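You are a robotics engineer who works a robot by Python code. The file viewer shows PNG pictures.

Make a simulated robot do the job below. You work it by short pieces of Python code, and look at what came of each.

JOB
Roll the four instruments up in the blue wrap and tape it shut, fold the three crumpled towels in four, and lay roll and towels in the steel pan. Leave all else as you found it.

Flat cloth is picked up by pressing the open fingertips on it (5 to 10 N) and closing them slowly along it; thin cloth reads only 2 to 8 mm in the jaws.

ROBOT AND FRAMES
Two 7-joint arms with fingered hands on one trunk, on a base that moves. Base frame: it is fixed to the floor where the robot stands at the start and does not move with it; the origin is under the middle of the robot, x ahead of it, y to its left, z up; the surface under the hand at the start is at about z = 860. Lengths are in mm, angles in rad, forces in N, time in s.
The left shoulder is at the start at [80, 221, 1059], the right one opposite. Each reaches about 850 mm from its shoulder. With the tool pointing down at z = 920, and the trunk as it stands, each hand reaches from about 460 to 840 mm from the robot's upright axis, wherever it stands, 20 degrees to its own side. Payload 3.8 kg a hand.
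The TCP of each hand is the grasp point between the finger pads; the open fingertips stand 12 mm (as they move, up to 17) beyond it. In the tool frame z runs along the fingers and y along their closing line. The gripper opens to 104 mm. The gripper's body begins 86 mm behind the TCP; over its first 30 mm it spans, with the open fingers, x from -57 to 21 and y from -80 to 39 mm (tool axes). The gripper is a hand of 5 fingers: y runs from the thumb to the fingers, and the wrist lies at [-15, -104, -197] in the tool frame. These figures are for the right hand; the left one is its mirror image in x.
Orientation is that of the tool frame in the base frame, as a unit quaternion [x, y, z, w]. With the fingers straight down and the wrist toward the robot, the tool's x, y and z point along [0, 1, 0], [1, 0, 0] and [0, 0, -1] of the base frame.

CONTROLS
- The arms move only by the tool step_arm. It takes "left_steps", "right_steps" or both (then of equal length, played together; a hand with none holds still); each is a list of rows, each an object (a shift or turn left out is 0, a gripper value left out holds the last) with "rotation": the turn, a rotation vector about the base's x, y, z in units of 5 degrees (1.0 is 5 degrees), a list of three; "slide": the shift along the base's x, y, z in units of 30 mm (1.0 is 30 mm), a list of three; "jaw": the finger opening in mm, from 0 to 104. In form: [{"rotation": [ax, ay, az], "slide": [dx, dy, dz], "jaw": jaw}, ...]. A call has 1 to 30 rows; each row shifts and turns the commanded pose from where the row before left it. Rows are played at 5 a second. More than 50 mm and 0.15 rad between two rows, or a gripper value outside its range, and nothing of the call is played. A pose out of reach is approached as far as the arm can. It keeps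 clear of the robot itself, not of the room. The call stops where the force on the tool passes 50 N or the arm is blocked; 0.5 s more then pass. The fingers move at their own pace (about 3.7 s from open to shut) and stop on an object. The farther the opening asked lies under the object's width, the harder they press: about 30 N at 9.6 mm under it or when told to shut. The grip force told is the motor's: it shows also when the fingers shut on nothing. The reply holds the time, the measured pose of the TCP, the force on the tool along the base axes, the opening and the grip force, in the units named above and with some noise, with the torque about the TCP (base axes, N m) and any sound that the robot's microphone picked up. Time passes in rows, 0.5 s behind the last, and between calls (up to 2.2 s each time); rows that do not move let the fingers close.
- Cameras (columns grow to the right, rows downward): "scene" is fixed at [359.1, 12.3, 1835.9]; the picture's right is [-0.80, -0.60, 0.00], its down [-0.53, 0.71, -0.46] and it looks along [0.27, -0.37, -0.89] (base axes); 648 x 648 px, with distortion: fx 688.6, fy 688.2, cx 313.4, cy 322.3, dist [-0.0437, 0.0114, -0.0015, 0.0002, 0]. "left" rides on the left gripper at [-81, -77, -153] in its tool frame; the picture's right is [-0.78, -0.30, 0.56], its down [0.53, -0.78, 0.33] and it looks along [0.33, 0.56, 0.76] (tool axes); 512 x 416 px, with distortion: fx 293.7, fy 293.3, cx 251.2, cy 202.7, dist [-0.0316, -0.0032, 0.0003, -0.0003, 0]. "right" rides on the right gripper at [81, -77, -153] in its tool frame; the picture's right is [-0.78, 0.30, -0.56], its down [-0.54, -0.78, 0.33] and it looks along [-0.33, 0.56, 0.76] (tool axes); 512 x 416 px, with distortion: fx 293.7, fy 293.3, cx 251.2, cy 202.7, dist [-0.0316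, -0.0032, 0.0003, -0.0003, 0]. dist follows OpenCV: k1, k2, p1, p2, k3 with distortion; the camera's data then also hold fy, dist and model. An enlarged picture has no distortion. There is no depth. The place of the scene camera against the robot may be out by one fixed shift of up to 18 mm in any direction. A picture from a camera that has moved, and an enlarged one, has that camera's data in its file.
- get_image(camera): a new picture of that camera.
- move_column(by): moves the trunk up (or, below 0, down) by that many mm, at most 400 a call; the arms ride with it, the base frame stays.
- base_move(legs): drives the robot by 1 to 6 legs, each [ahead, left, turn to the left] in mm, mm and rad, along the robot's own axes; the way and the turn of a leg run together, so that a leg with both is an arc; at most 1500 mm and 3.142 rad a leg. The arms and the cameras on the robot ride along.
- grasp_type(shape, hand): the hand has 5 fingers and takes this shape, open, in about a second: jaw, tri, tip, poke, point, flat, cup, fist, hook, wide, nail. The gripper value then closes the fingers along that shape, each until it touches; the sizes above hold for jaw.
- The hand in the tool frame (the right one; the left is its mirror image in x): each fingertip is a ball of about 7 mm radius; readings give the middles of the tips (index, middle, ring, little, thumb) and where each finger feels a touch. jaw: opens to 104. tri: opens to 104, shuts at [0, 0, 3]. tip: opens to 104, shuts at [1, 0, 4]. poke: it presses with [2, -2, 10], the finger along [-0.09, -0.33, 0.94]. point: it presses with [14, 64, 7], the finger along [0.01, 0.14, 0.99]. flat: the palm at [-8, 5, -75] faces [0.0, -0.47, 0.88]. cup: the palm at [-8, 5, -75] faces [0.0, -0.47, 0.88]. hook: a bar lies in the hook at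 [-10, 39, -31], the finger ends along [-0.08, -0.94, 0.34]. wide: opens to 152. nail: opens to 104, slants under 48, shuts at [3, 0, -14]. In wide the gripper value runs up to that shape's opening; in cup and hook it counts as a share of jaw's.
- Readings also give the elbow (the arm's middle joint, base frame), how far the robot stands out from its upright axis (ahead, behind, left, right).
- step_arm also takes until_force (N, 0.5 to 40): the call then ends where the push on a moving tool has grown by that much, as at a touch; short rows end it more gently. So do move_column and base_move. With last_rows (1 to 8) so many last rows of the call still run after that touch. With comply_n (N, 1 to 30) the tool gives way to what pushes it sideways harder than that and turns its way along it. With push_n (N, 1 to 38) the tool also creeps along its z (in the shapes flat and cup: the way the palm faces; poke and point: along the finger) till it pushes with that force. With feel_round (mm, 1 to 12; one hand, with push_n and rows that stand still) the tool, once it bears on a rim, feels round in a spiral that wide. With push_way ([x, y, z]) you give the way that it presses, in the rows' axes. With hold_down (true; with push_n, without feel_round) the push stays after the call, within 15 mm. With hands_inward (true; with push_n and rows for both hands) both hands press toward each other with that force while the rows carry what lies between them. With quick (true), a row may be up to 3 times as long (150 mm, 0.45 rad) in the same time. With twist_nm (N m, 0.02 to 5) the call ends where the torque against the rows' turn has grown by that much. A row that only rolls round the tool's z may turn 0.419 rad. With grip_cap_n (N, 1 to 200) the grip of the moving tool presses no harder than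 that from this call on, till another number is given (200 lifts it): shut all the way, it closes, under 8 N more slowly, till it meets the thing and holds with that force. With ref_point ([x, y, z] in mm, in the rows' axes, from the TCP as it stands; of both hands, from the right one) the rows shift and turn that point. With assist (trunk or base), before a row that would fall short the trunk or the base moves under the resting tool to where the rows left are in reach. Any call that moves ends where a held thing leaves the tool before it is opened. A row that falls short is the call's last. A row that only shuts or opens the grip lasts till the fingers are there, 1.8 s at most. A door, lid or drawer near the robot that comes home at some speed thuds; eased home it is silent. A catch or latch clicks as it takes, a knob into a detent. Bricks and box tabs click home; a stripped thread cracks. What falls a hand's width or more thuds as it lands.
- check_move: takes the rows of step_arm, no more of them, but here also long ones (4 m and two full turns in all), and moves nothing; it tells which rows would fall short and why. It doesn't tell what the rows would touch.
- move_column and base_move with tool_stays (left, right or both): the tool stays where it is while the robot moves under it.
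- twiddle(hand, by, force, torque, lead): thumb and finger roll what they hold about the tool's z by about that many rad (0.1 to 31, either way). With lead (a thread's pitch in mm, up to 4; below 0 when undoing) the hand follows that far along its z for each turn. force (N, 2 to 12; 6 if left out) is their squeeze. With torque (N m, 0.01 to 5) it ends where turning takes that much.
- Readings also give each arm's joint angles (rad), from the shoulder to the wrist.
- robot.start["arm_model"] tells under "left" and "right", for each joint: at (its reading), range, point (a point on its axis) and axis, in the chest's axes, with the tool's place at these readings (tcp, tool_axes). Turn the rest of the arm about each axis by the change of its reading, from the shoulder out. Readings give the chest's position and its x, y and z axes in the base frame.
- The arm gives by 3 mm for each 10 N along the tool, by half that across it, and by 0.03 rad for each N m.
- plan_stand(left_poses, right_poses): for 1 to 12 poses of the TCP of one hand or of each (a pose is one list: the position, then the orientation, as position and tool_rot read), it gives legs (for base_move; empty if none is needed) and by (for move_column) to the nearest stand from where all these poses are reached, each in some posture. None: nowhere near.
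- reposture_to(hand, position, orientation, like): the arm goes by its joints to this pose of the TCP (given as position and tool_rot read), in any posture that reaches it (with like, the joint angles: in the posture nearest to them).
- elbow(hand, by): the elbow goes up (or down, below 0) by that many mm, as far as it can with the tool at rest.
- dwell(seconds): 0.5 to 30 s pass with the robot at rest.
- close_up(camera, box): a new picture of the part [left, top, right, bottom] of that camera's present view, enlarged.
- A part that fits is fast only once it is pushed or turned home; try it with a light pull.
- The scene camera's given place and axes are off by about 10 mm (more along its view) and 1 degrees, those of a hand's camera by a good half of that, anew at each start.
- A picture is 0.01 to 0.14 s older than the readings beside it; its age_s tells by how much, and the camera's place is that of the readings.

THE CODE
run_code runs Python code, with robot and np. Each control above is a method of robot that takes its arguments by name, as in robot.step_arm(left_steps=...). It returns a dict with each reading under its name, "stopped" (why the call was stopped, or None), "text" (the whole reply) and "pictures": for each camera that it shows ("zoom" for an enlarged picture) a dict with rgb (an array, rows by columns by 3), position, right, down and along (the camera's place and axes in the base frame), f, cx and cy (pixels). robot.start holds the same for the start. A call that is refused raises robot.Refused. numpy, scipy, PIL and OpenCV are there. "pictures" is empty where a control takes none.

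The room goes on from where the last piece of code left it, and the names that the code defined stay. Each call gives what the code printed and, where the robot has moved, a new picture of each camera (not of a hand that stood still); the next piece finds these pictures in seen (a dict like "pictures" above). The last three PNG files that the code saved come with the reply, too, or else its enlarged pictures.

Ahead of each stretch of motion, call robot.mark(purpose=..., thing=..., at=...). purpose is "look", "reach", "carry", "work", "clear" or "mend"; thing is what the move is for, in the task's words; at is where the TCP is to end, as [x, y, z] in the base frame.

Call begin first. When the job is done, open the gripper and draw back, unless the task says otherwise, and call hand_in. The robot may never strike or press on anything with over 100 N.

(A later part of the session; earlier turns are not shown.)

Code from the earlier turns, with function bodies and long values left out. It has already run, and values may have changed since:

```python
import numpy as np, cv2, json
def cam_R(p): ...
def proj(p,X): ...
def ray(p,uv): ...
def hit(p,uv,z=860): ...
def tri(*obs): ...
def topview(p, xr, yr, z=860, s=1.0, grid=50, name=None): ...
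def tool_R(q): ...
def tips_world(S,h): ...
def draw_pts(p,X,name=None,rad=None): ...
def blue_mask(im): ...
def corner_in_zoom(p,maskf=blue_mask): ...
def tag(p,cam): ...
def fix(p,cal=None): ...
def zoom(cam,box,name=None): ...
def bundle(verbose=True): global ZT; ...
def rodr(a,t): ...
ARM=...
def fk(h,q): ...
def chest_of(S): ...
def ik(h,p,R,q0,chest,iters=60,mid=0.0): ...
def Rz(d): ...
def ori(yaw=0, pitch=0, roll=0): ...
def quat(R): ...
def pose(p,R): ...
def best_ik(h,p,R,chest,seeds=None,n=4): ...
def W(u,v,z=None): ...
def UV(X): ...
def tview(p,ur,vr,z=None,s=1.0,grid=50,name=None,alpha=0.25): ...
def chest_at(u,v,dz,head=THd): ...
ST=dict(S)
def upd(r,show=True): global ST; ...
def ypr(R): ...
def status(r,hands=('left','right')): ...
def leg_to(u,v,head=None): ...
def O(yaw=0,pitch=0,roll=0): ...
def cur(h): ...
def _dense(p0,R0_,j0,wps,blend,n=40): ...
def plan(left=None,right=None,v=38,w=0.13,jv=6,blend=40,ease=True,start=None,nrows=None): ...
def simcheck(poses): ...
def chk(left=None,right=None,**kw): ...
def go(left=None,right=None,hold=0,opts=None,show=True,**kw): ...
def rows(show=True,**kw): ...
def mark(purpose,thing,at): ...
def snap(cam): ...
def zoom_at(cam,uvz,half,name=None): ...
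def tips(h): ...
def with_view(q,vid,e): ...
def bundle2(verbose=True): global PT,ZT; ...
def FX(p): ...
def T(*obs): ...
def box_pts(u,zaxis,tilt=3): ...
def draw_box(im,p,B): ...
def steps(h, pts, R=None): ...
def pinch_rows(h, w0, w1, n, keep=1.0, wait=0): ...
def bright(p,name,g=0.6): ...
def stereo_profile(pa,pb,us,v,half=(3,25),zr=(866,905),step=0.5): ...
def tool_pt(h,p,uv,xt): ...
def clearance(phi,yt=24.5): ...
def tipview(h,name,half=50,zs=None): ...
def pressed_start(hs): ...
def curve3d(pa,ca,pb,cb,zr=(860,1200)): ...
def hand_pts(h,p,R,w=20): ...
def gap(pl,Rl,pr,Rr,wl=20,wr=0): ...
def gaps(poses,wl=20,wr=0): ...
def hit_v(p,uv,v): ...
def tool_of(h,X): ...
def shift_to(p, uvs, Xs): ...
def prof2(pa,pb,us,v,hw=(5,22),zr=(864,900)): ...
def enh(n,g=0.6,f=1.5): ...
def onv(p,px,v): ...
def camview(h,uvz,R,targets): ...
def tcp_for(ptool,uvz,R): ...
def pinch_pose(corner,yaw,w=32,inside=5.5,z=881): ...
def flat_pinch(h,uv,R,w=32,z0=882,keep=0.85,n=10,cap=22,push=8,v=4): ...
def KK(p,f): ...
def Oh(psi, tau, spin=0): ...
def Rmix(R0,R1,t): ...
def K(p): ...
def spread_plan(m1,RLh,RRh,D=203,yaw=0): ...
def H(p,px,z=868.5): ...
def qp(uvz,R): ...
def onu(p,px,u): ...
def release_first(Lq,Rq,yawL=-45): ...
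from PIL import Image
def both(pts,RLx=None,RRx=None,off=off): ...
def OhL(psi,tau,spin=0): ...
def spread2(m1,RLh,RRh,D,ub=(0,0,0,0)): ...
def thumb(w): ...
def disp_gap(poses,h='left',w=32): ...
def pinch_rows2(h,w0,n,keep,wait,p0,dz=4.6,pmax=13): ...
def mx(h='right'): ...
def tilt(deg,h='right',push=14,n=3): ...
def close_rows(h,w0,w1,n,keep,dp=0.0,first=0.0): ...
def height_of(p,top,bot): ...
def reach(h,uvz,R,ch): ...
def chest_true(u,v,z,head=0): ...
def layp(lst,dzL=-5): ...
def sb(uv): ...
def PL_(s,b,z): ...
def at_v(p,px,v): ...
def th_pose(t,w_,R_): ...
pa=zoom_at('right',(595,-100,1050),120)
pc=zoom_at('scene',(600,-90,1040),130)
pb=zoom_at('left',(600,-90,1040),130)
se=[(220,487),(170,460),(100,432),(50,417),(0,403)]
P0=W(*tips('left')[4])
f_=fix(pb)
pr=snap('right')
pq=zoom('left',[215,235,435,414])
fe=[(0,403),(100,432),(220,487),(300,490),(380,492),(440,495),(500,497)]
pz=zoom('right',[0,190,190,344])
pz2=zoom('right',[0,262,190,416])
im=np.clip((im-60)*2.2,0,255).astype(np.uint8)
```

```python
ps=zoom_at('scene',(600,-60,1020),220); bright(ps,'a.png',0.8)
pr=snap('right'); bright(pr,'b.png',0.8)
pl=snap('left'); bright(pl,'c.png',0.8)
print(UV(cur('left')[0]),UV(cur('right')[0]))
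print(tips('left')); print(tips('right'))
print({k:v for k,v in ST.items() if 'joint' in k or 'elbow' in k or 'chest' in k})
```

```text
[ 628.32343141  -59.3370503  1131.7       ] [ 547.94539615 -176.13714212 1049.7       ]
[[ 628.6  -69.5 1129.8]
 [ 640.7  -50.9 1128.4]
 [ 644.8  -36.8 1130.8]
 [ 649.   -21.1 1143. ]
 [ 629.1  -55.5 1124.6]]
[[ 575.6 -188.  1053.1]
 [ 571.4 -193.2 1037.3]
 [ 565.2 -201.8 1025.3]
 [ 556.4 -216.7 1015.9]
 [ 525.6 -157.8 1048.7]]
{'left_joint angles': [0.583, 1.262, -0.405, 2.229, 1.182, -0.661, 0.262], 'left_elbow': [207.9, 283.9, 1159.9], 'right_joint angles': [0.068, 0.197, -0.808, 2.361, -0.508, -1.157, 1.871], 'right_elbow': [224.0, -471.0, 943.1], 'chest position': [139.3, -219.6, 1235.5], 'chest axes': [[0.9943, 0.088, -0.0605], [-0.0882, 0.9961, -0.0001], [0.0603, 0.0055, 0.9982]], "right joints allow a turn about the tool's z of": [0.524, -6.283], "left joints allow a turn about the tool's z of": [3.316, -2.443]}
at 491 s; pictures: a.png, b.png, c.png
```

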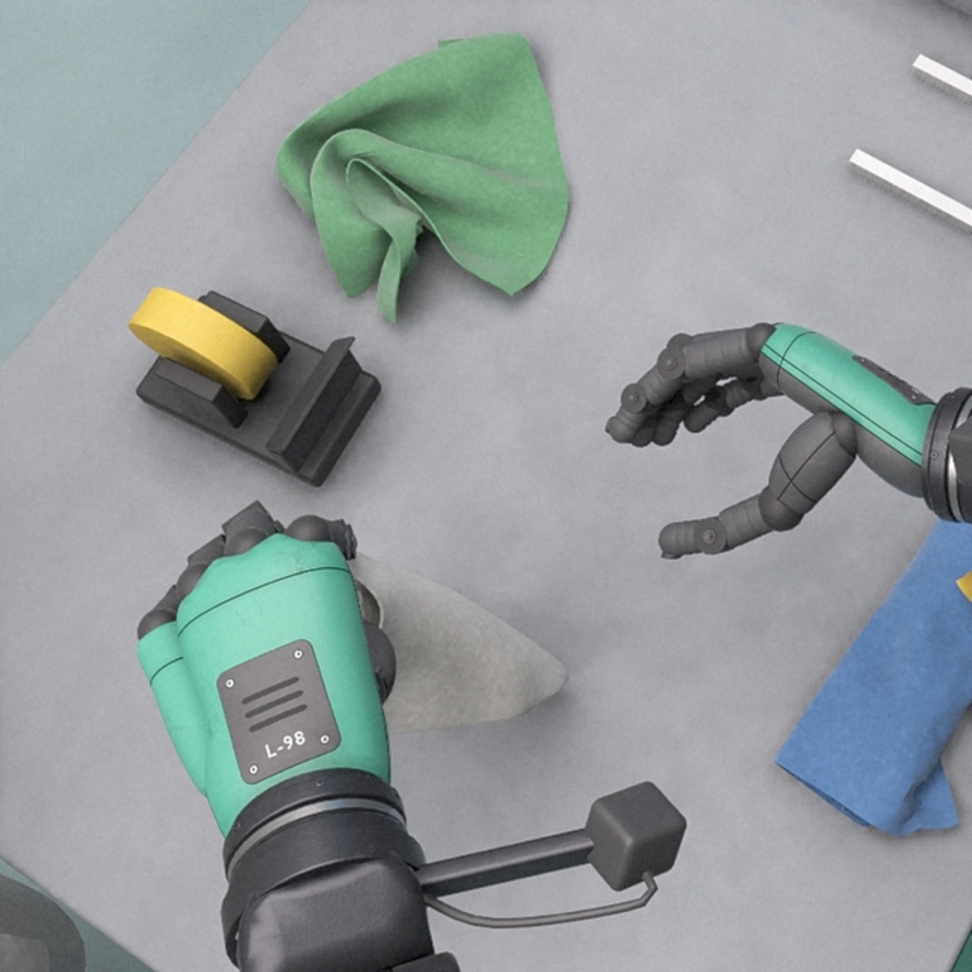

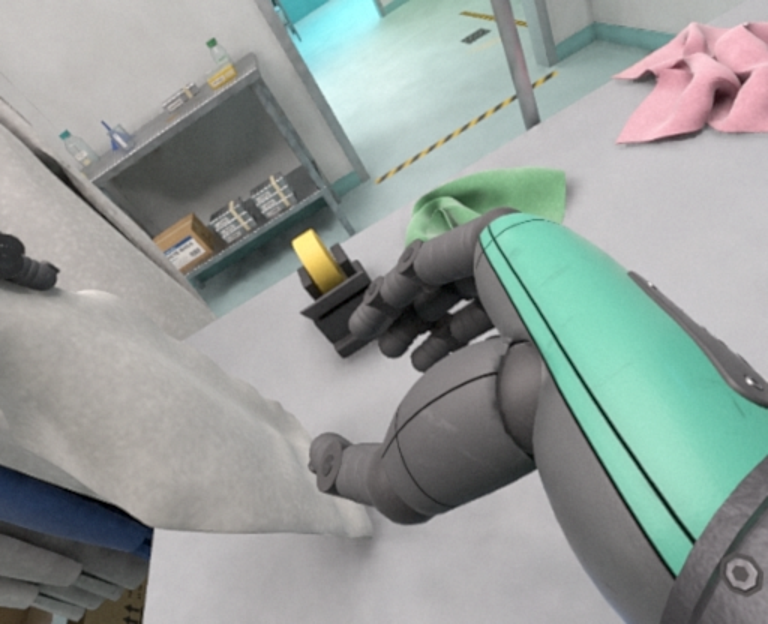

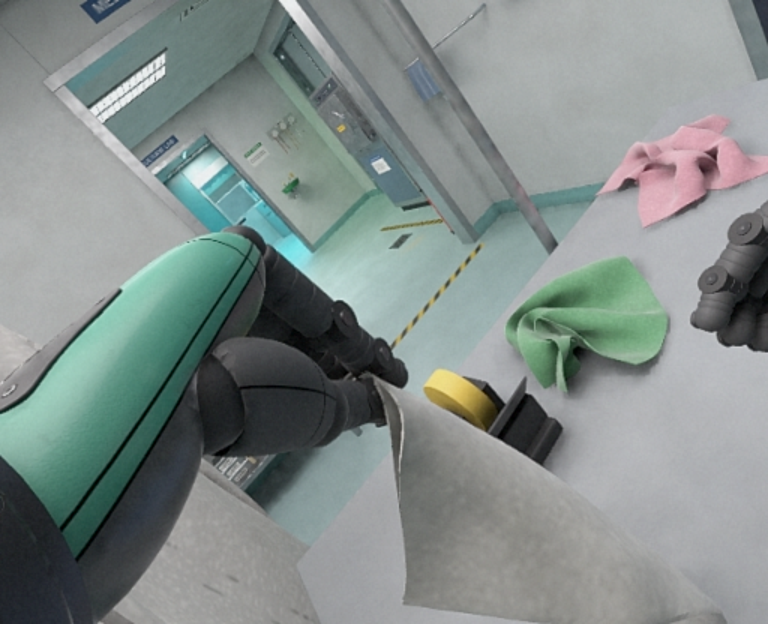

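```python
def ax(R):
    M=np.stack([UV(W(0,0,0)+R[:,i]) for i in range(3)],1); return M.round(2).T
print(ax(O(0,0,20))); print(ax(cur('left')[1])); print(UV(pl['position']),UV(pr['position']))
```

```text
[[ 0.    0.94  0.34]
 [ 1.   -0.    0.  ]
 [-0.    0.34 -0.94]]
[[ 0.57  0.82  0.  ]
 [ 0.69 -0.49  0.53]
 [ 0.43 -0.3  -0.85]]
[ 461.91959719  -42.91742919 1220.7       ] [ 423.76800177 -219.1828704  1186.        ]
at 491 s; pictures: none, as the robot has not moved
```

```python
ch=chest_of(ST)
for pos in [(600,-60,1155),(560,-20,1155)]:
  for yaw in [-70,-45,-20,10,40]:
    print(pos,yaw,[ (p,r,reach('left',pos,O(yaw,p,r),ch)) for p,r in [(0,0),(0,20),(0,40),(-10,25)]])
```

```text
(600, -60, 1155) -70 [(0, 0, (0.52, 439)), (0, 20, (0.46, 373)), (0, 40, (0.21, 308)), (-10, 25, (0.46, 372))]
(600, -60, 1155) -45 [(0, 0, (0.56, 397)), (0, 20, (0.36, 348)), (0, 40, (0.19, 303)), (-10, 25, (0.43, 366))]
(600, -60, 1155) -20 [(0, 0, (0.44, 368)), (0, 20, (0.37, 349)), (0, 40, (0.31, 338)), (-10, 25, (0.35, 382))]
(600, -60, 1155) 10 [(0, 0, (0.37, 360)), (0, 20, (0.26, 384)), (0, 40, (0.18, 410)), (-10, 25, (0.24, 423))]
(600, -60, 1155) 40 [(0, 0, (0.23, 386)), (0, 20, (0.16, 440)), (0, 40, (0.08, 488)), (-10, 25, (0.14, 472))]
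(560, -20, 1155) -70 [(0, 0, (0.54, 408)), (0, 20, (0.34, 341)), (0, 40, (0.09, 274)), (-10, 25, (0.31, 336))]
(560, -20, 1155) -45 [(0, 0, (0.43, 365)), (0, 20, (0.22, 311)), (0, 40, (0.03, 260)), (-10, 25, (0.28, 325))]
(560, -20, 1155) -20 [(0, 0, (0.3, 332)), (0, 20, (0.21, 307)), (0, 40, (0.14, 288)), (-10, 25, (0.32, 338))]
(560, -20, 1155) 10 [(0, 0, (0.25, 319)), (0, 20, (0.23, 337)), (0, 40, (0.15, 358)), (-10, 25, (0.2, 376))]
(560, -20, 1155) 40 [(0, 0, (0.23, 340)), (0, 20, (0.12, 391)), (0, 40, (0.08, 436)), (-10, 25, (0.11, 424))]
at 491 s; pictures: none, as the robot has not moved
```

```python
wl=[((630,-52,1158),O(-38,12,10),None),((625,-45,1162),O(-38,-15,22),None)]
out,poses=plan(wl,None); print(gaps(poses,0,42)); chk(wl,None)
R_=wl[-1][1]; print('cam',UV(W(*wl[-1][0])+R_@np.array([-81,-77,-153])))
```

```text
[133, 132, 130, 128, 126, 123, 119, 114, 112]
 sim left err 0.0 margin 0.3 q [ 1.59  0.83 -1.12  1.88  1.23 -1.7   0.11] elbow [ 376.  188. 1237.]
 rows 8
every row is in reach
left fingertips at the last pose, as now bent (base frame): [[625.0, 2.0, 1153.0], [637.0, 19.0, 1160.0], [643.0, 29.0, 1171.0], [653.0, 33.0, 1187.0], [624.0, 15.0, 1160.0]]
cam [ 507.61075487 -121.32467564 1289.64524675]
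at 491 s; pictures: scene
```

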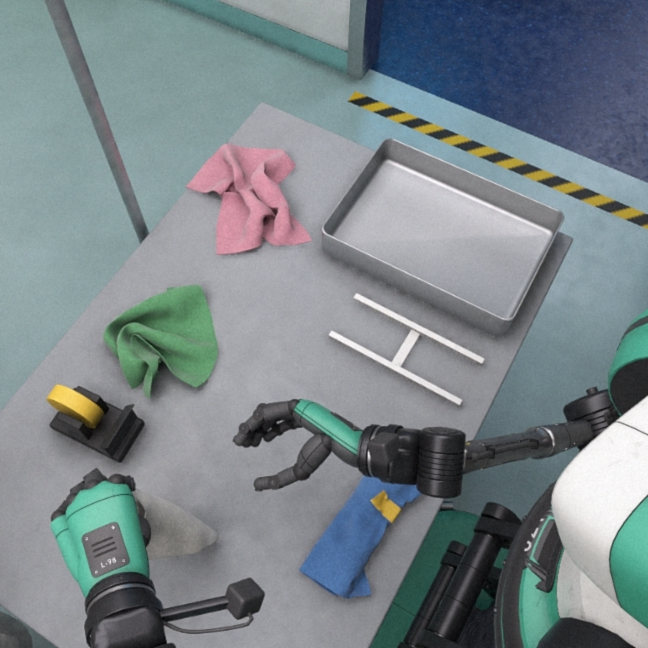

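```python
mark('work','white towel',wl[-1][0])
r=go(left=wl,hold=3)
ps=zoom_at('scene',(610,-70,1060),220); bright(ps,'a.png',0.8)
pr=snap('right'); bright(pr,'b.png',0.8)
pl=snap('left'); bright(pl,'c.png',0.8)
```

```text
t 493.7 stopped: None
  left uvz [ 624.7  -45.4 1162.2] ypr [-37.8 -14.8  22.1] F [-0.4, 0.4, -0.4] w 0.0 gf 21.6 q [ 1.39  0.73 -0.87  1.88  1.09 -1.84  0.05]
  extra {'left_mean force': [-0.2, 0.43, -0.35], 'right_mean force': [-0.62, -1.19, -1.17], "left joints allow a turn about the tool's z of": [2.094, -2.618]}
at 495 s; pictures: scene, left, a.png, b.png, c.png
```

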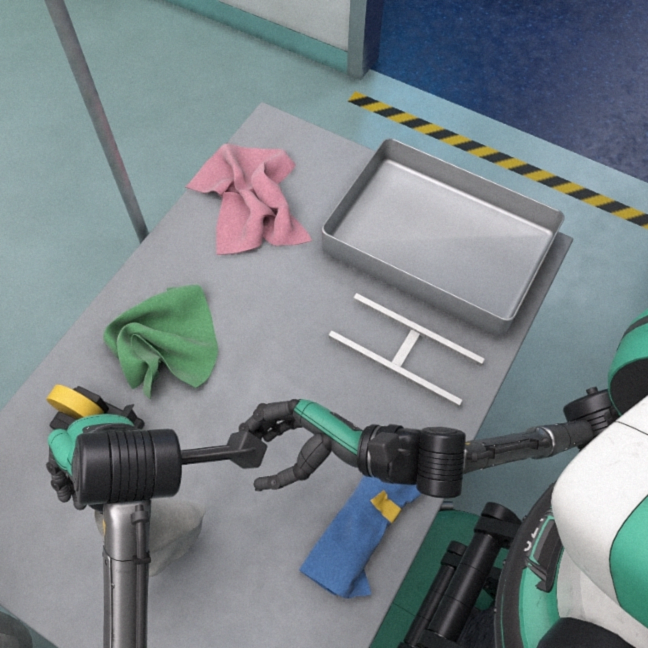

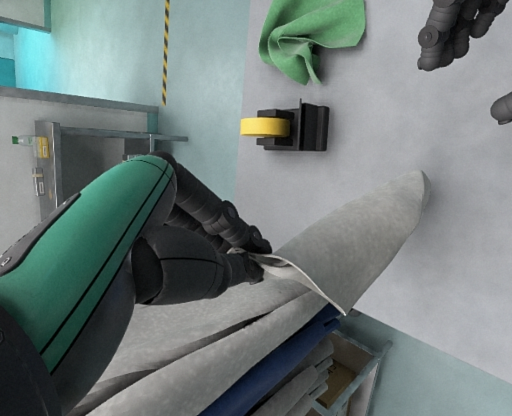

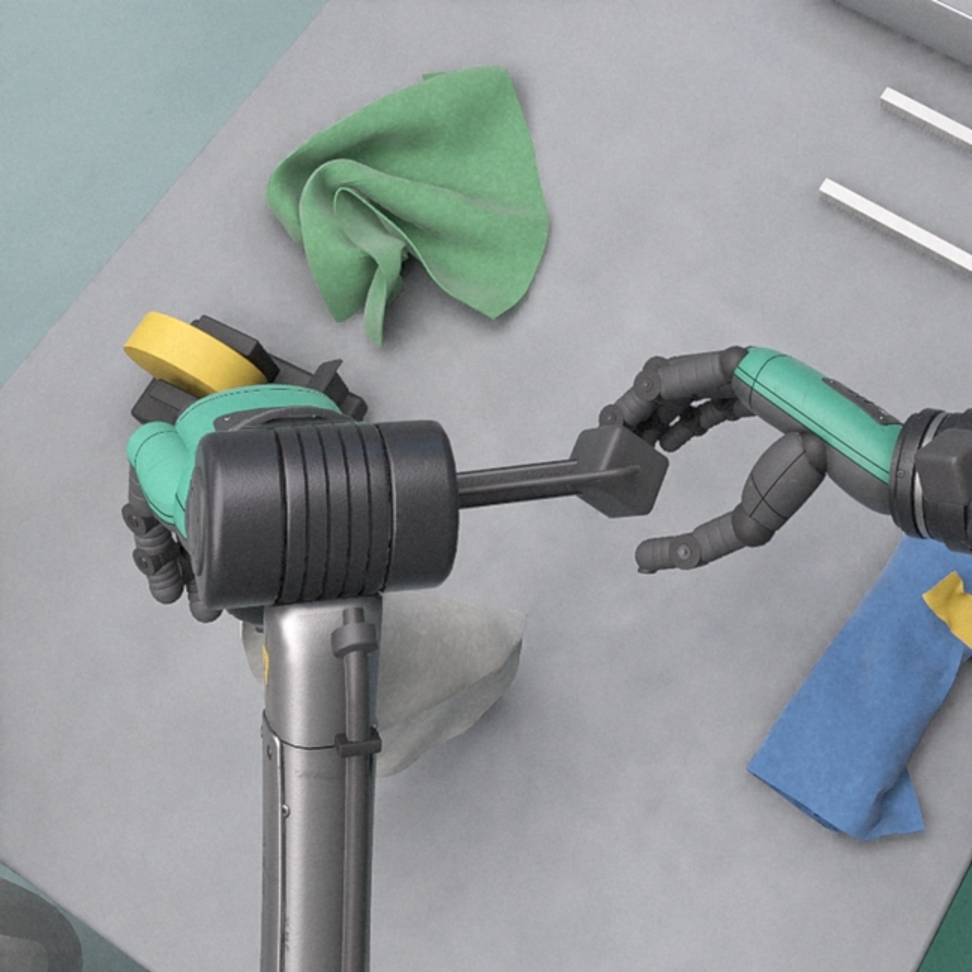

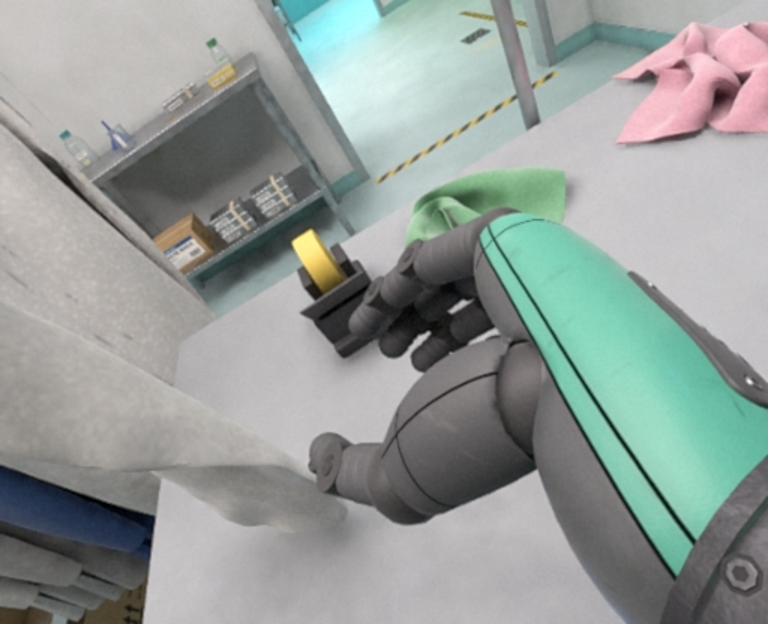

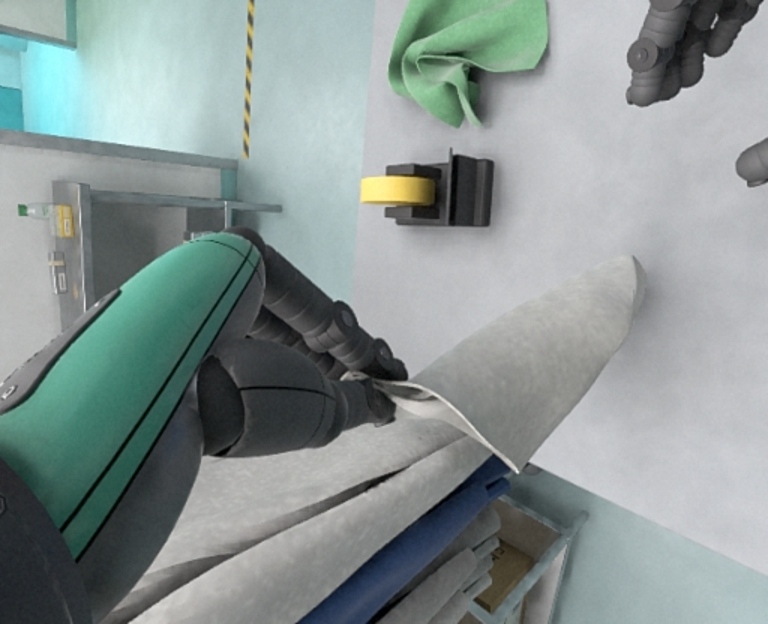

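```python
z1=zoom('left',[230,150,450,329]); bright(z1,'a.png',0.9)
z2=zoom('right',[0,170,260,381]); bright(z2,'b.png',0.9)
f=fix(pl); d=ray(f,K((520,472))); G=cur('left')[0]
for t in range(150,300,15):
    X=f['position']+d/np.linalg.norm(d)*t
    print(t,UV(X).round(0),round(np.linalg.norm(X-G)),(proj(fix(pr),X)*1.5).round(0),(proj(fix(ps),X)*1.5).round(0))
```

```text
150 [ 554.  -48. 1171.] 71 [-186.  361.] [415. 674.]
165 [ 559.  -41. 1159.] 66 [-149.  383.] [399. 690.]
180 [ 563.  -33. 1147.] 64 [-117.  401.] [384. 707.]
195 [ 568.  -25. 1135.] 66 [-89. 416.] [370. 722.]
210 [ 573.  -18. 1123.] 70 [-64. 430.] [355. 738.]
225 [ 578.  -10. 1111.] 78 [-42. 441.] [341. 753.]
240 [ 583.   -2. 1099.] 87 [-22. 452.] [328. 768.]
255 [ 587.    6. 1087.] 98 [ -4. 461.] [314. 782.]
270 [ 592.   13. 1075.] 110 [ 12. 469.] [301. 796.]
285 [ 597.   21. 1063.] 122 [ 26. 477.] [289. 810.]
at 495 s; pictures: a.png, b.png
```

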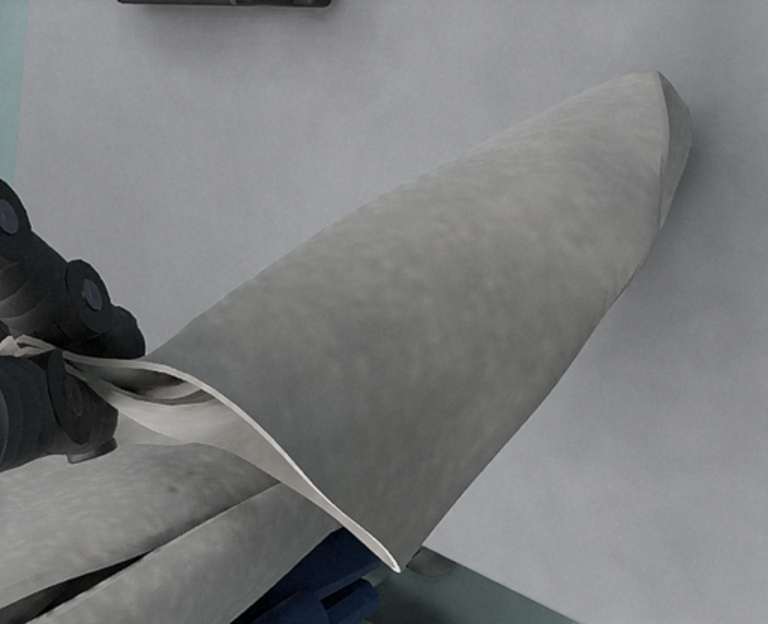

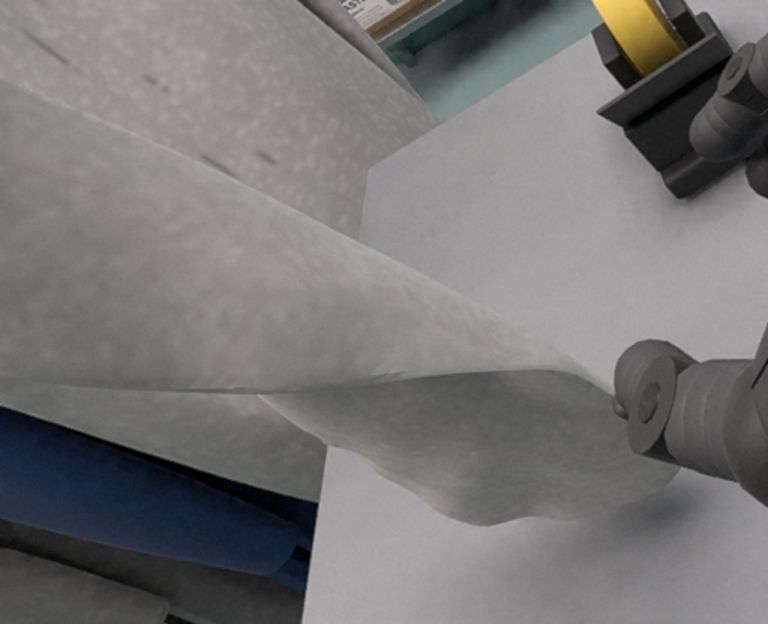

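```python
def seg_pts(a,b,r,n=7): return np.linspace(a,b,n),np.full(n,r)
def body_pts(h,p,R,w,pts):
    A,ra=hand_pts(h,p,R,w); wr_=p+R@np.array([-15 if h=='right' else 15,-104,-197])
    B,rb=seg_pts(wr_,pts[3],38,8)
    return np.r_[A,B],np.r_[ra,rb]
def fullgap(pl_,Rl,pr_,Rr,wl_,wr_,ql=None,qr=None,ch=None):
    ch=ch or chest_of(ST)
    ql,el,ml,ptl=ik('left',pl_,Rl,np.array(ST['left_joint angles']) if ql is None else ql,ch,iters=40,mid=0.1)
    qr,er,mr,ptr=ik('right',pr_,Rr,np.array(ST['right_joint angles']) if qr is None else qr,ch,iters=40,mid=0.1)
    A,ra=body_pts('left',pl_,Rl,wl_,ptl); B,rb=body_pts('right',pr_,Rr,wr_,ptr)
    g=(np.linalg.norm(A[:,None]-B[None],axis=2)-ra[:,None]-rb[None]).min()
    return round(g),round(ml if el<2 else -el,2),round(mr if er<2 else -er,2),ql,qr
def dirv(y): return np.array([np.cos(np.radians(y)),np.sin(np.radians(y)),0])
for G in [(640,-170,1160),(660,-220,1160)]:
  for yl,pt,ro in [(25,5,5),(40,5,0),(55,10,0),(55,20,0),(70,15,0)]:
    F=np.array(G)+dirv(yl+160)*62+[0,0,-75]; res=[]
    for psi,tau in [(yl-37,25),(yl-20,25),(yl-20,10)]:
        Rr=Oh(psi,tau); res.append(((psi,tau),fullgap(W(*G),O(yl,pt,ro),W(*F)+Rr[:,2]*10,Rr,0,30)[:3]))
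    print(G,(yl,pt,ro),res)
```

```text
(640, -170, 1160) (25, 5, 5) [((-12, 25), (31, np.float64(0.12), np.float64(-32.68))), ((5, 25), (35, np.float64(0.12), np.float64(0.02))), ((5, 10), (66, np.float64(0.12), np.float64(0.09)))]
(640, -170, 1160) (40, 5, 0) [((3, 25), (46, np.float64(0.11), np.float64(0.03))), ((20, 25), (58, np.float64(0.11), np.float64(0.18))), ((20, 10), (66, np.float64(0.11), np.float64(0.25)))]
(640, -170, 1160) (55, 10, 0) [((18, 25), (61, np.float64(0.1), np.float64(0.18))), ((35, 25), (65, np.float64(0.1), np.float64(0.3))), ((35, 10), (65, np.float64(0.1), np.float64(0.32)))]
(640, -170, 1160) (55, 20, 0) [((18, 25), (49, np.float64(0.07), np.float64(0.18))), ((35, 25), (47, np.float64(0.07), np.float64(0.3))), ((35, 10), (63, np.float64(0.07), np.float64(0.32)))]
(640, -170, 1160) (70, 15, 0) [((33, 25), (64, np.float64(0.05), np.float64(0.32))), ((50, 25), (63, np.float64(0.05), np.float64(0.21))), ((50, 10), (65, np.float64(0.05), np.float64(0.24)))]
(660, -220, 1160) (25, 5, 5) [((-12, 25), (27, np.float64(0.1), np.float64(0.0))), ((5, 25), (31, np.float64(0.1), np.float64(0.1))), ((5, 10), (66, np.float64(0.1), np.float64(0.18)))]
(660, -220, 1160) (40, 5, 0) [((3, 25), (43, np.float64(0.1), np.float64(0.11))), ((20, 25), (53, np.float64(0.1), np.float64(0.26))), ((20, 10), (66, np.float64(0.1), np.float64(0.33)))]
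(660, -220, 1160) (55, 10, 0) [((18, 25), (54, np.float64(0.08), np.float64(0.27))), ((35, 25), (60, np.float64(0.08), np.float64(0.24))), ((35, 10), (65, np.float64(0.08), np.float64(0.26)))]
(660, -220, 1160) (55, 20, 0) [((18, 25), (42, np.float64(0.07), np.float64(0.27))), ((35, 25), (42, np.float64(0.07), np.float64(0.24))), ((35, 10), (63, np.float64(0.07), np.float64(0.26)))]
(660, -220, 1160) (70, 15, 0) [((33, 25), (51, np.float64(0.02), np.float64(0.26))), ((50, 25), (55, np.float64(0.02), np.float64(0.19))), ((50, 10), (65, np.float64(0.02), np.float64(0.22)))]
at 495 s; pictures: none, as the robot has not moved
```

```python
def fullgaps(poses,wl_=0,wr_=30):
    n=len(next(iter(poses.values()))[0]); g=[]; ql=qr=None; ms=[9,9]
    for i in range(n):
        a=(poses['left'][0][i],poses['left'][1][i].as_matrix()) if 'left' in poses else cur('left')
        b=(poses['right'][0][i],poses['right'][1][i].as_matrix()) if 'right' in poses else cur('right')
        gg,ml,mr,ql,qr=fullgap(*a,*b,wl_,wr_,ql,qr); g.append(gg); ms=[min(ms[0],ml),min(ms[1],mr)]
    return g,[float(x) for x in ms]
wl=[((640,-80,1162),O(5,0,10),None),((645,-120,1162),O(48,5,0),None)]
wr=[((532,-178,1078),Oh(40,20),None),((528,-176,1102),Oh(25,18),36)]
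out,poses=plan(wl,wr,w=0.11); print(fullgaps(poses,0,40)); chk(wl,wr,w=0.11)
print(ARM['left']['rg'])
```

```text
([111, 109, 107, 108, 111, 117, 125, 135, 140, 135, 130, 124, 118, 113, 108, 105, 103], [0.25, 0.15])
 sim left err 0.0 margin 0.2 q [ 2.14  0.45 -1.83  1.71  1.35 -1.81  1.96] elbow [ 403.   93. 1361.]
 sim right err 0.0 margin 0.15 q [ 0.01 -0.17 -1.05  2.2  -1.29 -1.46  2.13] elbow [ 159. -377.  949.]
 rows 16
every row is in reach
left fingertips at the last pose, as now bent (base frame): [[662.0, -66.0, 1157.0], [645.0, -52.0, 1156.0], [631.0, -47.0, 1160.0], [619.0, -37.0, 1173.0], [648.0, -66.0, 1157.0]]
right fingertips at the last pose, as now bent (base frame): [[561.0, -152.0, 1107.0], [556.0, -155.0, 1091.0], [549.0, -159.0, 1077.0], [536.0, -169.0, 1066.0], [529.0, -103.0, 1102.0]]
[[-1.15192  2.96706]
 [-0.40143  2.56563]
 [-2.56563  2.56563]
 [ 0.03491  2.51327]
 [-2.86234  2.86234]
 [-2.00713  2.00713]
 [-3.00197  3.00197]]
at 495 s; pictures: scene
```

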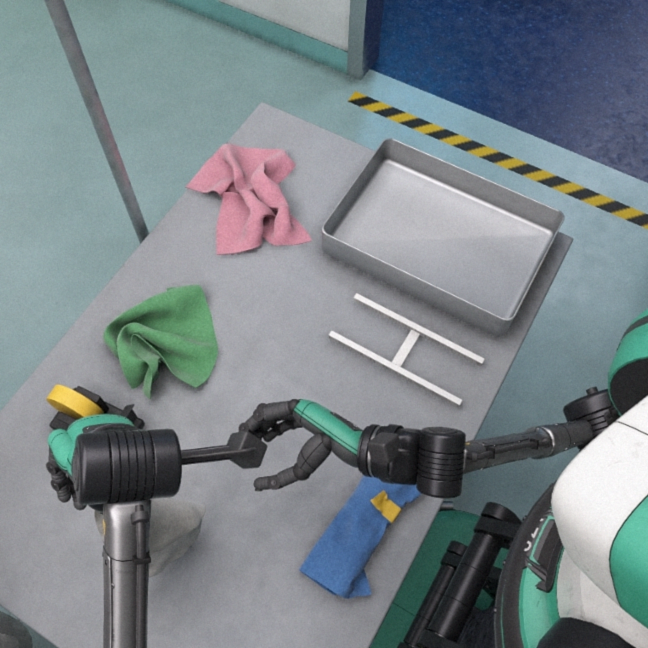

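```python
mark('reach','white towel',wr[-1][0])
r=go(left=wl,right=wr,w=0.11,hold=3)
ps=zoom_at('scene',(600,-140,1080),160); bright(ps,'a.png',0.8)
pr=snap('right'); bright(pr,'b.png',0.8)
pl=snap('left'); bright(pl,'c.png',0.8)
```

```text
t 498.6 stopped: None
  left uvz [ 645.  -119.8 1162.2] ypr [47.9  4.8 -0.2] F [-0.3, 0.3, -0.2] w 0.0 gf 22.0 q [ 1.92  0.48 -1.56  1.71  1.15 -1.98  1.9 ]
  right uvz [ 528.5 -175.8 1102.3] ypr [-64.7  -0.2  72.2] F [-0.7, -0.7, -1.2] w 36.3 gf 0.1 q [ 0.28 -0.03 -1.14  2.2  -1.11 -1.71  2.23]
  extra {'left_mean force': [-0.34, 0.36, -0.18], 'right_mean force': [-0.72, -0.57, -1.36], "left joints allow a turn about the tool's z of": [3.491, -1.396], "right joints allow a turn about the tool's z of": [0.349, -4.363]}
at 500 s; pictures: scene, right, left, a.png, b.png, c.png
```

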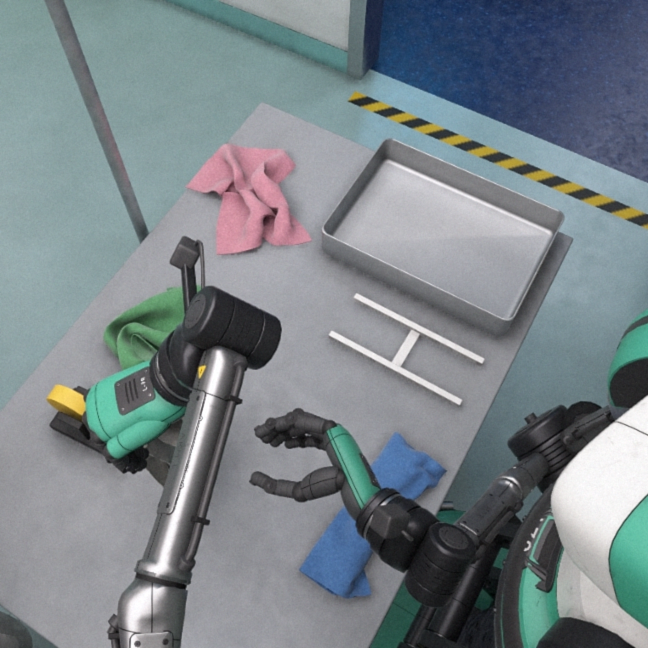

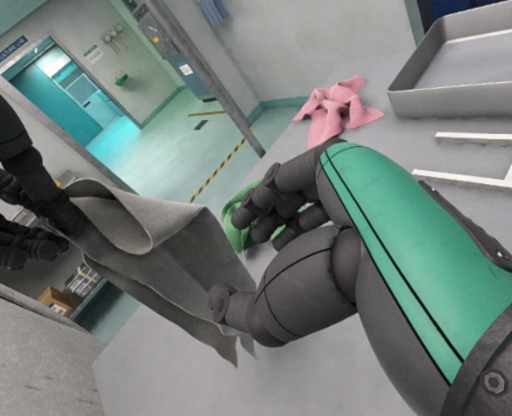

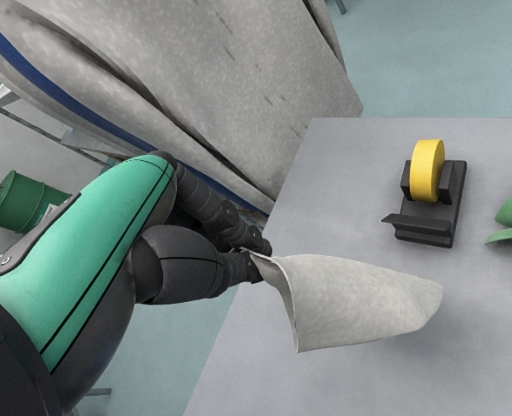

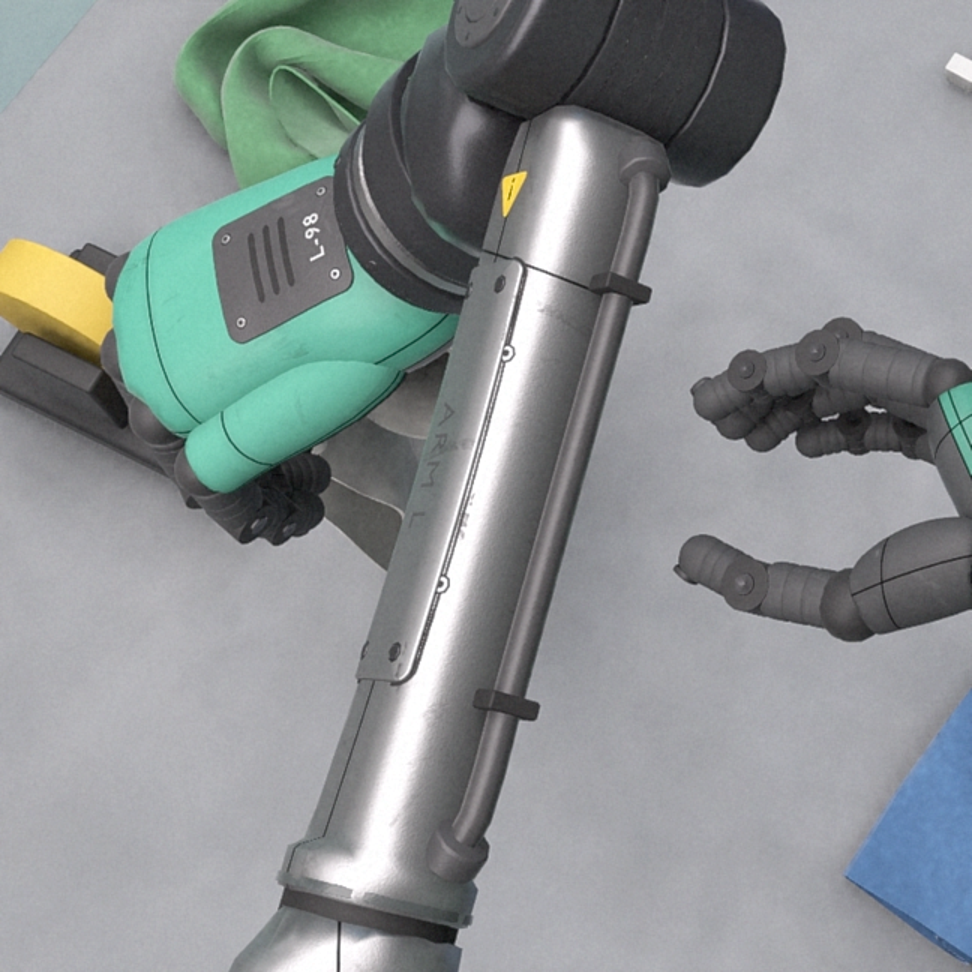

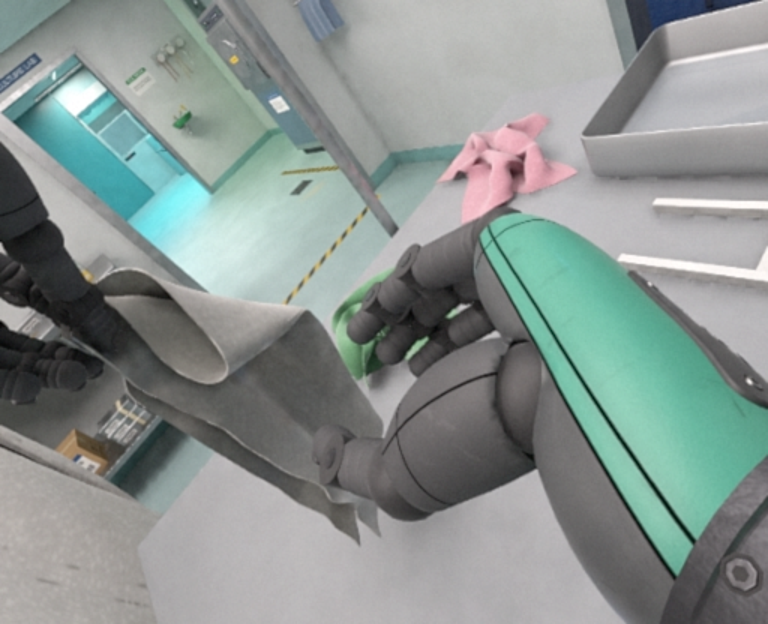

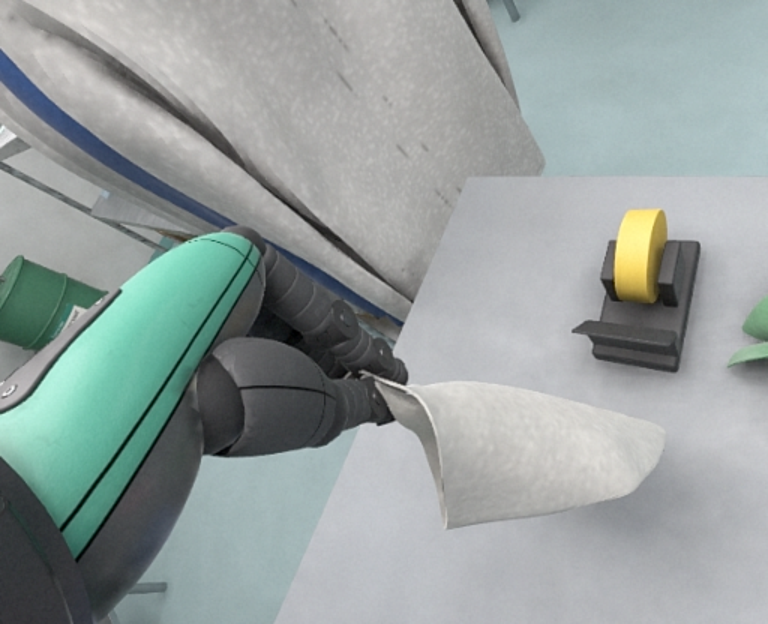

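```python
zr=zoom('right',[40,150,300,361]); bright(zr,'a.png',0.7)
zl=zoom('left',[230,210,450,389]); bright(zl,'b.png',1.0)
print(T((pl,K((446,527))),(pr,K((215,382)))))
print(T((pl,K((446,527))),(pr,K((305,310)))))
```

```text
(array([ 601.7, -142.4, 1115.1]), array([6.7, 6.7]))
(array([ 597.6, -173.6, 1118.1]), array([21.4, 21.4]))
at 500 s; pictures: a.png, b.png
```

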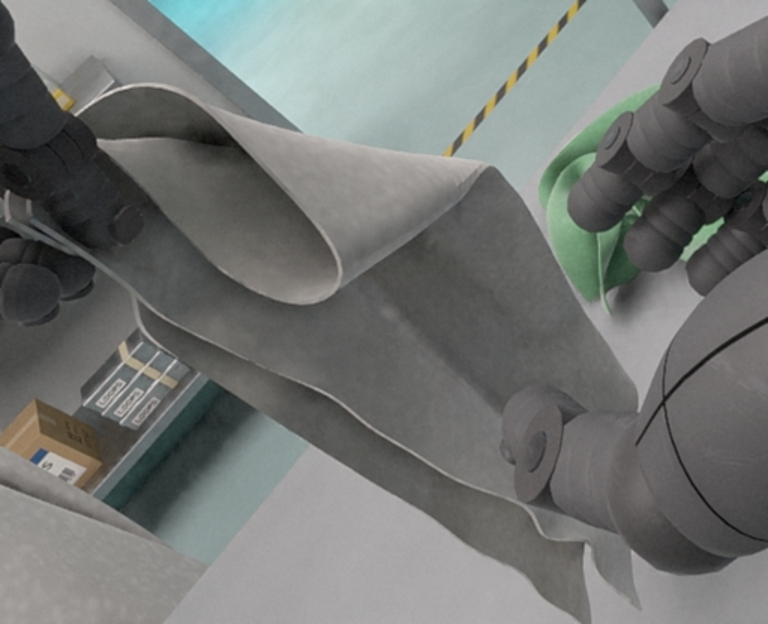

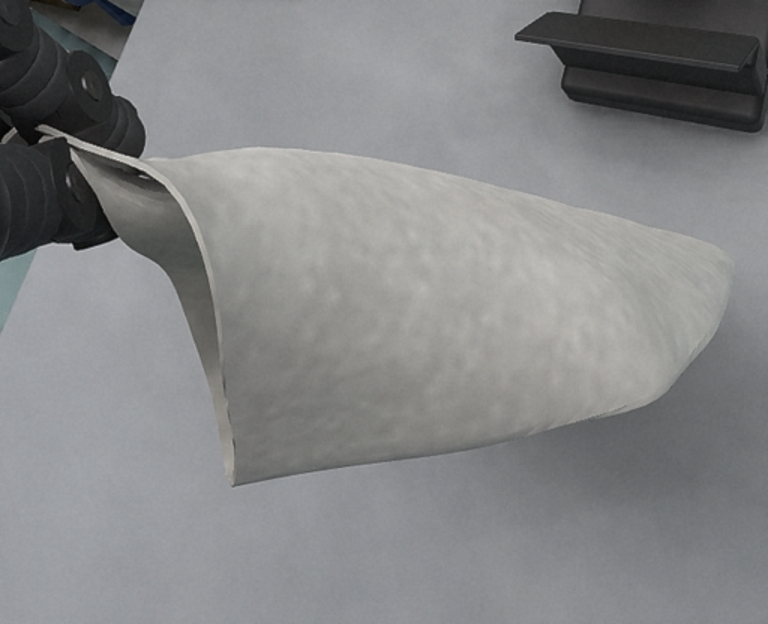

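```python
loopU=[K(p) for p in [(90,105),(120,88),(150,85),(185,97),(230,135),(270,175),(300,205),(328,240),(339,265),(335,288),(318,302),(295,303),(260,290),(225,265)]]
loopL=[K(p) for p in [(335,288),(318,302),(295,303),(260,290),(225,265),(190,235),(160,205),(125,170),(100,145)]]
print(curve3d(zl,[K(p) for p in [(120,160),(165,185),(195,235),(213,300),(224,380),(231,440),(234,486)]],zr,loopU,(1040,1200)))
print(curve3d(zl,[K(p) for p in [(100,200),(130,245),(170,275),(195,350),(218,420),(232,484)]],zr,loopL,(1040,1200)))
fold=[K(p) for p in [(335,288),(380,258),(430,215),(487,165),(540,225),(590,315),(635,400)]]
print(curve3d(zl,[K(p) for p in [(234,486),(300,475),(380,463),(450,452),(530,435),(600,415),(655,400)]],zr,fold,(900,1200)))
print(tips('left'),tips('right'))
for nm,p in [('left thumb in right',proj(fix(zr),W(*tips('left')[4]))*1.5),('right thumb',proj(fix(zr),W(*tips('right')[4]))*1.5),('r idx',proj(fix(zr),W(*tips('right')[0]))*1.5),('l thumb in left',proj(fix(zl),W(*tips('left')[4]))*1.5)]: print(nm,p.round(0))
```

```text
[[ 648.9 -143.6 1181.5    0.3]
 [ 648.3 -151.  1178.     0.1]
 [ 641.9 -126.6 1124.5    0.1]
 [ 634.7 -157.  1161.     0.2]
 [ 622.1 -155.3 1144.     0.1]
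 [ 610.5 -151.9 1126.     0.1]
 [ 603.5 -155.1 1124.5   10.2]]
[[ 641.4 -133.6 1169.     0.3]
 [ 635.6 -130.7 1151.     0.3]
 [ 632.5 -127.9 1129.5    0.4]
 [ 620.  -131.6 1115.     0.2]
 [ 609.9 -141.1 1112.5    0.6]
 [ 601.1 -149.5 1113.5   19.1]]
[[ 601.2 -150.5 1114.5    0.6]
 [ 608.5 -159.2 1108.     0.2]
 [ 617.4 -170.4 1101.5    0.2]
 [ 625.1 -179.9 1096.     0.1]
 [ 634.5 -190.4 1089.5    0.3]
 [ 642.5 -186.4 1015.     0.1]
 [ 651.  -200.9 1045.5    5.4]]
[[ 654.7 -121.7 1157.8]
 [ 637.5 -107.2 1156.4]
 [ 624.3 -101.  1160.9]
 [ 613.3  -90.3 1174.2]
 [ 640.5 -122.3 1158. ]] [[ 545.6 -196.9 1106.1]
 [ 539.7 -197.2 1090.7]
 [ 532.  -202.5 1076.8]
 [ 517.9 -211.5 1066.1]
 [ 520.2 -151.9 1101.1]]
left thumb in right [123. 220.]
right thumb [543. 429.]
r idx [598. 206.]
l thumb in left [ 88. 197.]
at 500 s; pictures: none, as the robot has not moved
```

```python
FC=np.array([601.2,-150.5,1114.0]); es=np.array([0.73,0.24,0.635]); ef=np.array([0.575,-0.69,-0.435]); es/=np.linalg.norm(es); ef-=es*(ef@es); ef/=np.linalg.norm(ef); nn=np.cross(es,ef)
def axes_uv(R): return np.stack([UV(W(0,0,0)+R[:,i]) for i in range(3)],0)
GP=FC+14*es+18*ef
for psi,tau,sp in [(15,5,-25),(10,10,-25),(5,10,-30),(0,10,-30),(-5,10,-35),(-10,10,-40),(0,20,-35),(5,0,-30),(-5,0,-40),(-15,10,-45),(0,10,-50),(-15,20,-50),(0,10,30)]:
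    Rr=Oh(psi,tau,sp); x,y,z=axes_uv(Rr)
    print((psi,tau,sp),'y',y.round(2),'ymis',round(np.degrees(np.arccos(-y@nn))),'z out',round(np.degrees(np.arcsin(z@nn))),'z from fold',round(np.degrees(np.arctan2(z@es,z@ef))),fullgap(*cur('left'),W(*GP),Rr,0,36)[:3])
```

```text
(15, 5, -25) y [ 0.27 -0.87  0.42] ymis 39 z out 34 z from fold 59 (40, np.float64(0.15), np.float64(0.36))
(10, 10, -25) y [ 0.23 -0.88  0.42] ymis 37 z out 34 z from fold 50 (41, np.float64(0.15), np.float64(0.28))
(5, 10, -30) y [ 0.16 -0.86  0.49] ymis 32 z out 30 z from fold 47 (39, np.float64(0.15), np.float64(0.25))
(0, 10, -30) y [ 0.09 -0.87  0.49] ymis 28 z out 26 z from fold 43 (40, np.float64(0.15), np.float64(0.19))
(-5, 10, -35) y [ 0.03 -0.82  0.56] ymis 23 z out 22 z from fold 39 (38, np.float64(0.15), np.float64(0.16))
(-10, 10, -40) y [-0.02 -0.77  0.63] ymis 19 z out 19 z from fold 36 (36, np.float64(0.15), np.float64(0.13))
(0, 20, -35) y [ 0.2  -0.82  0.54] ymis 32 z out 32 z from fold 34 (39, np.float64(0.15), np.float64(0.18))
(5, 0, -30) y [ 0.08 -0.86  0.5 ] ymis 27 z out 23 z from fold 55 (39, np.float64(0.15), np.float64(0.28))
(-5, 0, -40) y [-0.07 -0.76  0.64] ymis 16 z out 16 z from fold 47 (35, np.float64(0.15), np.float64(0.21))
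(-15, 10, -45) y [-0.06 -0.71  0.7 ] ymis 16 z out 15 z from fold 33 (34, np.float64(0.15), np.float64(0.1))
(0, 10, -50) y [ 0.13 -0.64  0.75] ymis 28 z out 26 z from fold 43 (31, np.float64(0.15), np.float64(0.33))
(-15, 20, -50) y [ 0.09 -0.69  0.72] ymis 25 z out 21 z from fold 25 (25, np.float64(0.15), np.float64(0.1))
(0, 10, 30) y [-0.09 -0.87 -0.49] ymis 72 z out 26 z from fold 43 (18, np.float64(0.15), np.float64(0.0))
at 500 s; pictures: none, as the robot has not moved
```

```python
for D_ in [80,88,95]:
    res=[]
    for yw in [30,35,40,45,50,55,60]:
        for pt in [-5,0,5,10]:
            for ro in [0,-5,-10,-15]:
                res.append((round(gap(W(500,D_/2,950),O(-yw,pt,ro),W(500,-D_/2,950),O(yw,pt,-ro),0,0)),yw,pt,ro))
    for ro in [0,-5,-10,-15]:
        print(D_,ro,sorted([x for x in res if x[3]==ro],reverse=True)[:5])
```

```text
80 0 [(14, 35, 10, 0), (12, 40, 10, 0), (8, 45, 10, 0), (8, 40, 5, 0), (5, 50, 10, 0)]
80 -5 [(20, 35, 10, -5), (16, 40, 10, -5), (16, 35, 5, -5), (16, 30, 10, -5), (12, 45, 10, -5)]
80 -10 [(29, 30, 10, -10), (26, 30, 5, -10), (24, 35, 10, -10), (21, 35, 5, -10), (20, 40, 10, -10)]
80 -15 [(34, 30, 10, -15), (31, 30, 5, -15), (29, 35, 10, -15), (28, 30, 0, -15), (25, 35, 5, -15)]
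88 0 [(22, 35, 10, 0), (20, 40, 10, 0), (16, 45, 10, 0), (16, 40, 5, 0), (13, 50, 10, 0)]
88 -5 [(28, 35, 10, -5), (24, 40, 10, -5), (24, 35, 5, -5), (24, 30, 10, -5), (20, 45, 10, -5)]
88 -10 [(37, 30, 10, -10), (34, 30, 5, -10), (32, 35, 10, -10), (29, 35, 5, -10), (28, 40, 10, -10)]
88 -15 [(42, 30, 10, -15), (39, 30, 5, -15), (37, 35, 10, -15), (36, 30, 0, -15), (33, 35, 5, -15)]
95 0 [(29, 35, 10, 0), (27, 40, 10, 0), (23, 45, 10, 0), (23, 40, 5, 0), (20, 50, 10, 0)]
95 -5 [(35, 35, 10, -5), (31, 40, 10, -5), (31, 35, 5, -5), (31, 30, 10, -5), (27, 45, 10, -5)]
95 -10 [(44, 30, 10, -10), (41, 30, 5, -10), (39, 35, 10, -10), (36, 35, 5, -10), (35, 40, 10, -10)]
95 -15 [(49, 30, 10, -15), (46, 30, 5, -15), (44, 35, 10, -15), (43, 30, 0, -15), (40, 35, 5, -15)]
at 500 s; pictures: none, as the robot has not moved
```

```python
Rg=Oh(-8,8,-42); xg,yg,zg=axes_uv(Rg); zin=zg-nn*(zg@nn); zin/=np.linalg.norm(zin)
GP=FC+14*es+17*ef-3.5*zg
wr=[(GP-zin*48+[-4,0,0],Oh(0,10,-32),46),(GP-zin*26,Rg,46)]
out,poses=plan(None,wr,w=0.11); print(fullgaps(poses,0,46),GP.round(1))
mark('reach','white towel',GP)
r=go(right=wr,w=0.11,hold=2)
zr=zoom('right',[90,170,330,365]); bright(zr,'a.png',0.7)
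zl=zoom('left',[220,220,460,415]); bright(zl,'b.png',0.9)
print(tips('right'))
```

```text
([103, 99, 91, 82, 74, 67, 61, 51, 42, 38], [0.15, 0.12]) [ 618.1 -158.3 1116.2]
t 502.7 stopped: None
  right uvz [ 594.3 -148.1 1114.3] ypr [-91.   41.5  78.9] F [-0.3, 0.5, -1.0] w 45.2 gf 0.1 q [ 0.78 -0.17 -1.38  1.49 -1.31 -2.01  2.08]
  extra {'left_mean force': [-0.4, 0.41, -0.35], 'right_mean force': [-0.08, 0.31, -1.07], "right joints allow a turn about the tool's z of": [0.175, -5.061]}
[[ 600.2 -166.9 1138.5]
 [ 595.5 -177.9 1125.5]
 [ 588.5 -188.  1113.4]
 [ 573.2 -198.9 1106.1]
 [ 597.7 -125.4 1093. ]]
at 503 s; pictures: scene, right, a.png, b.png
```

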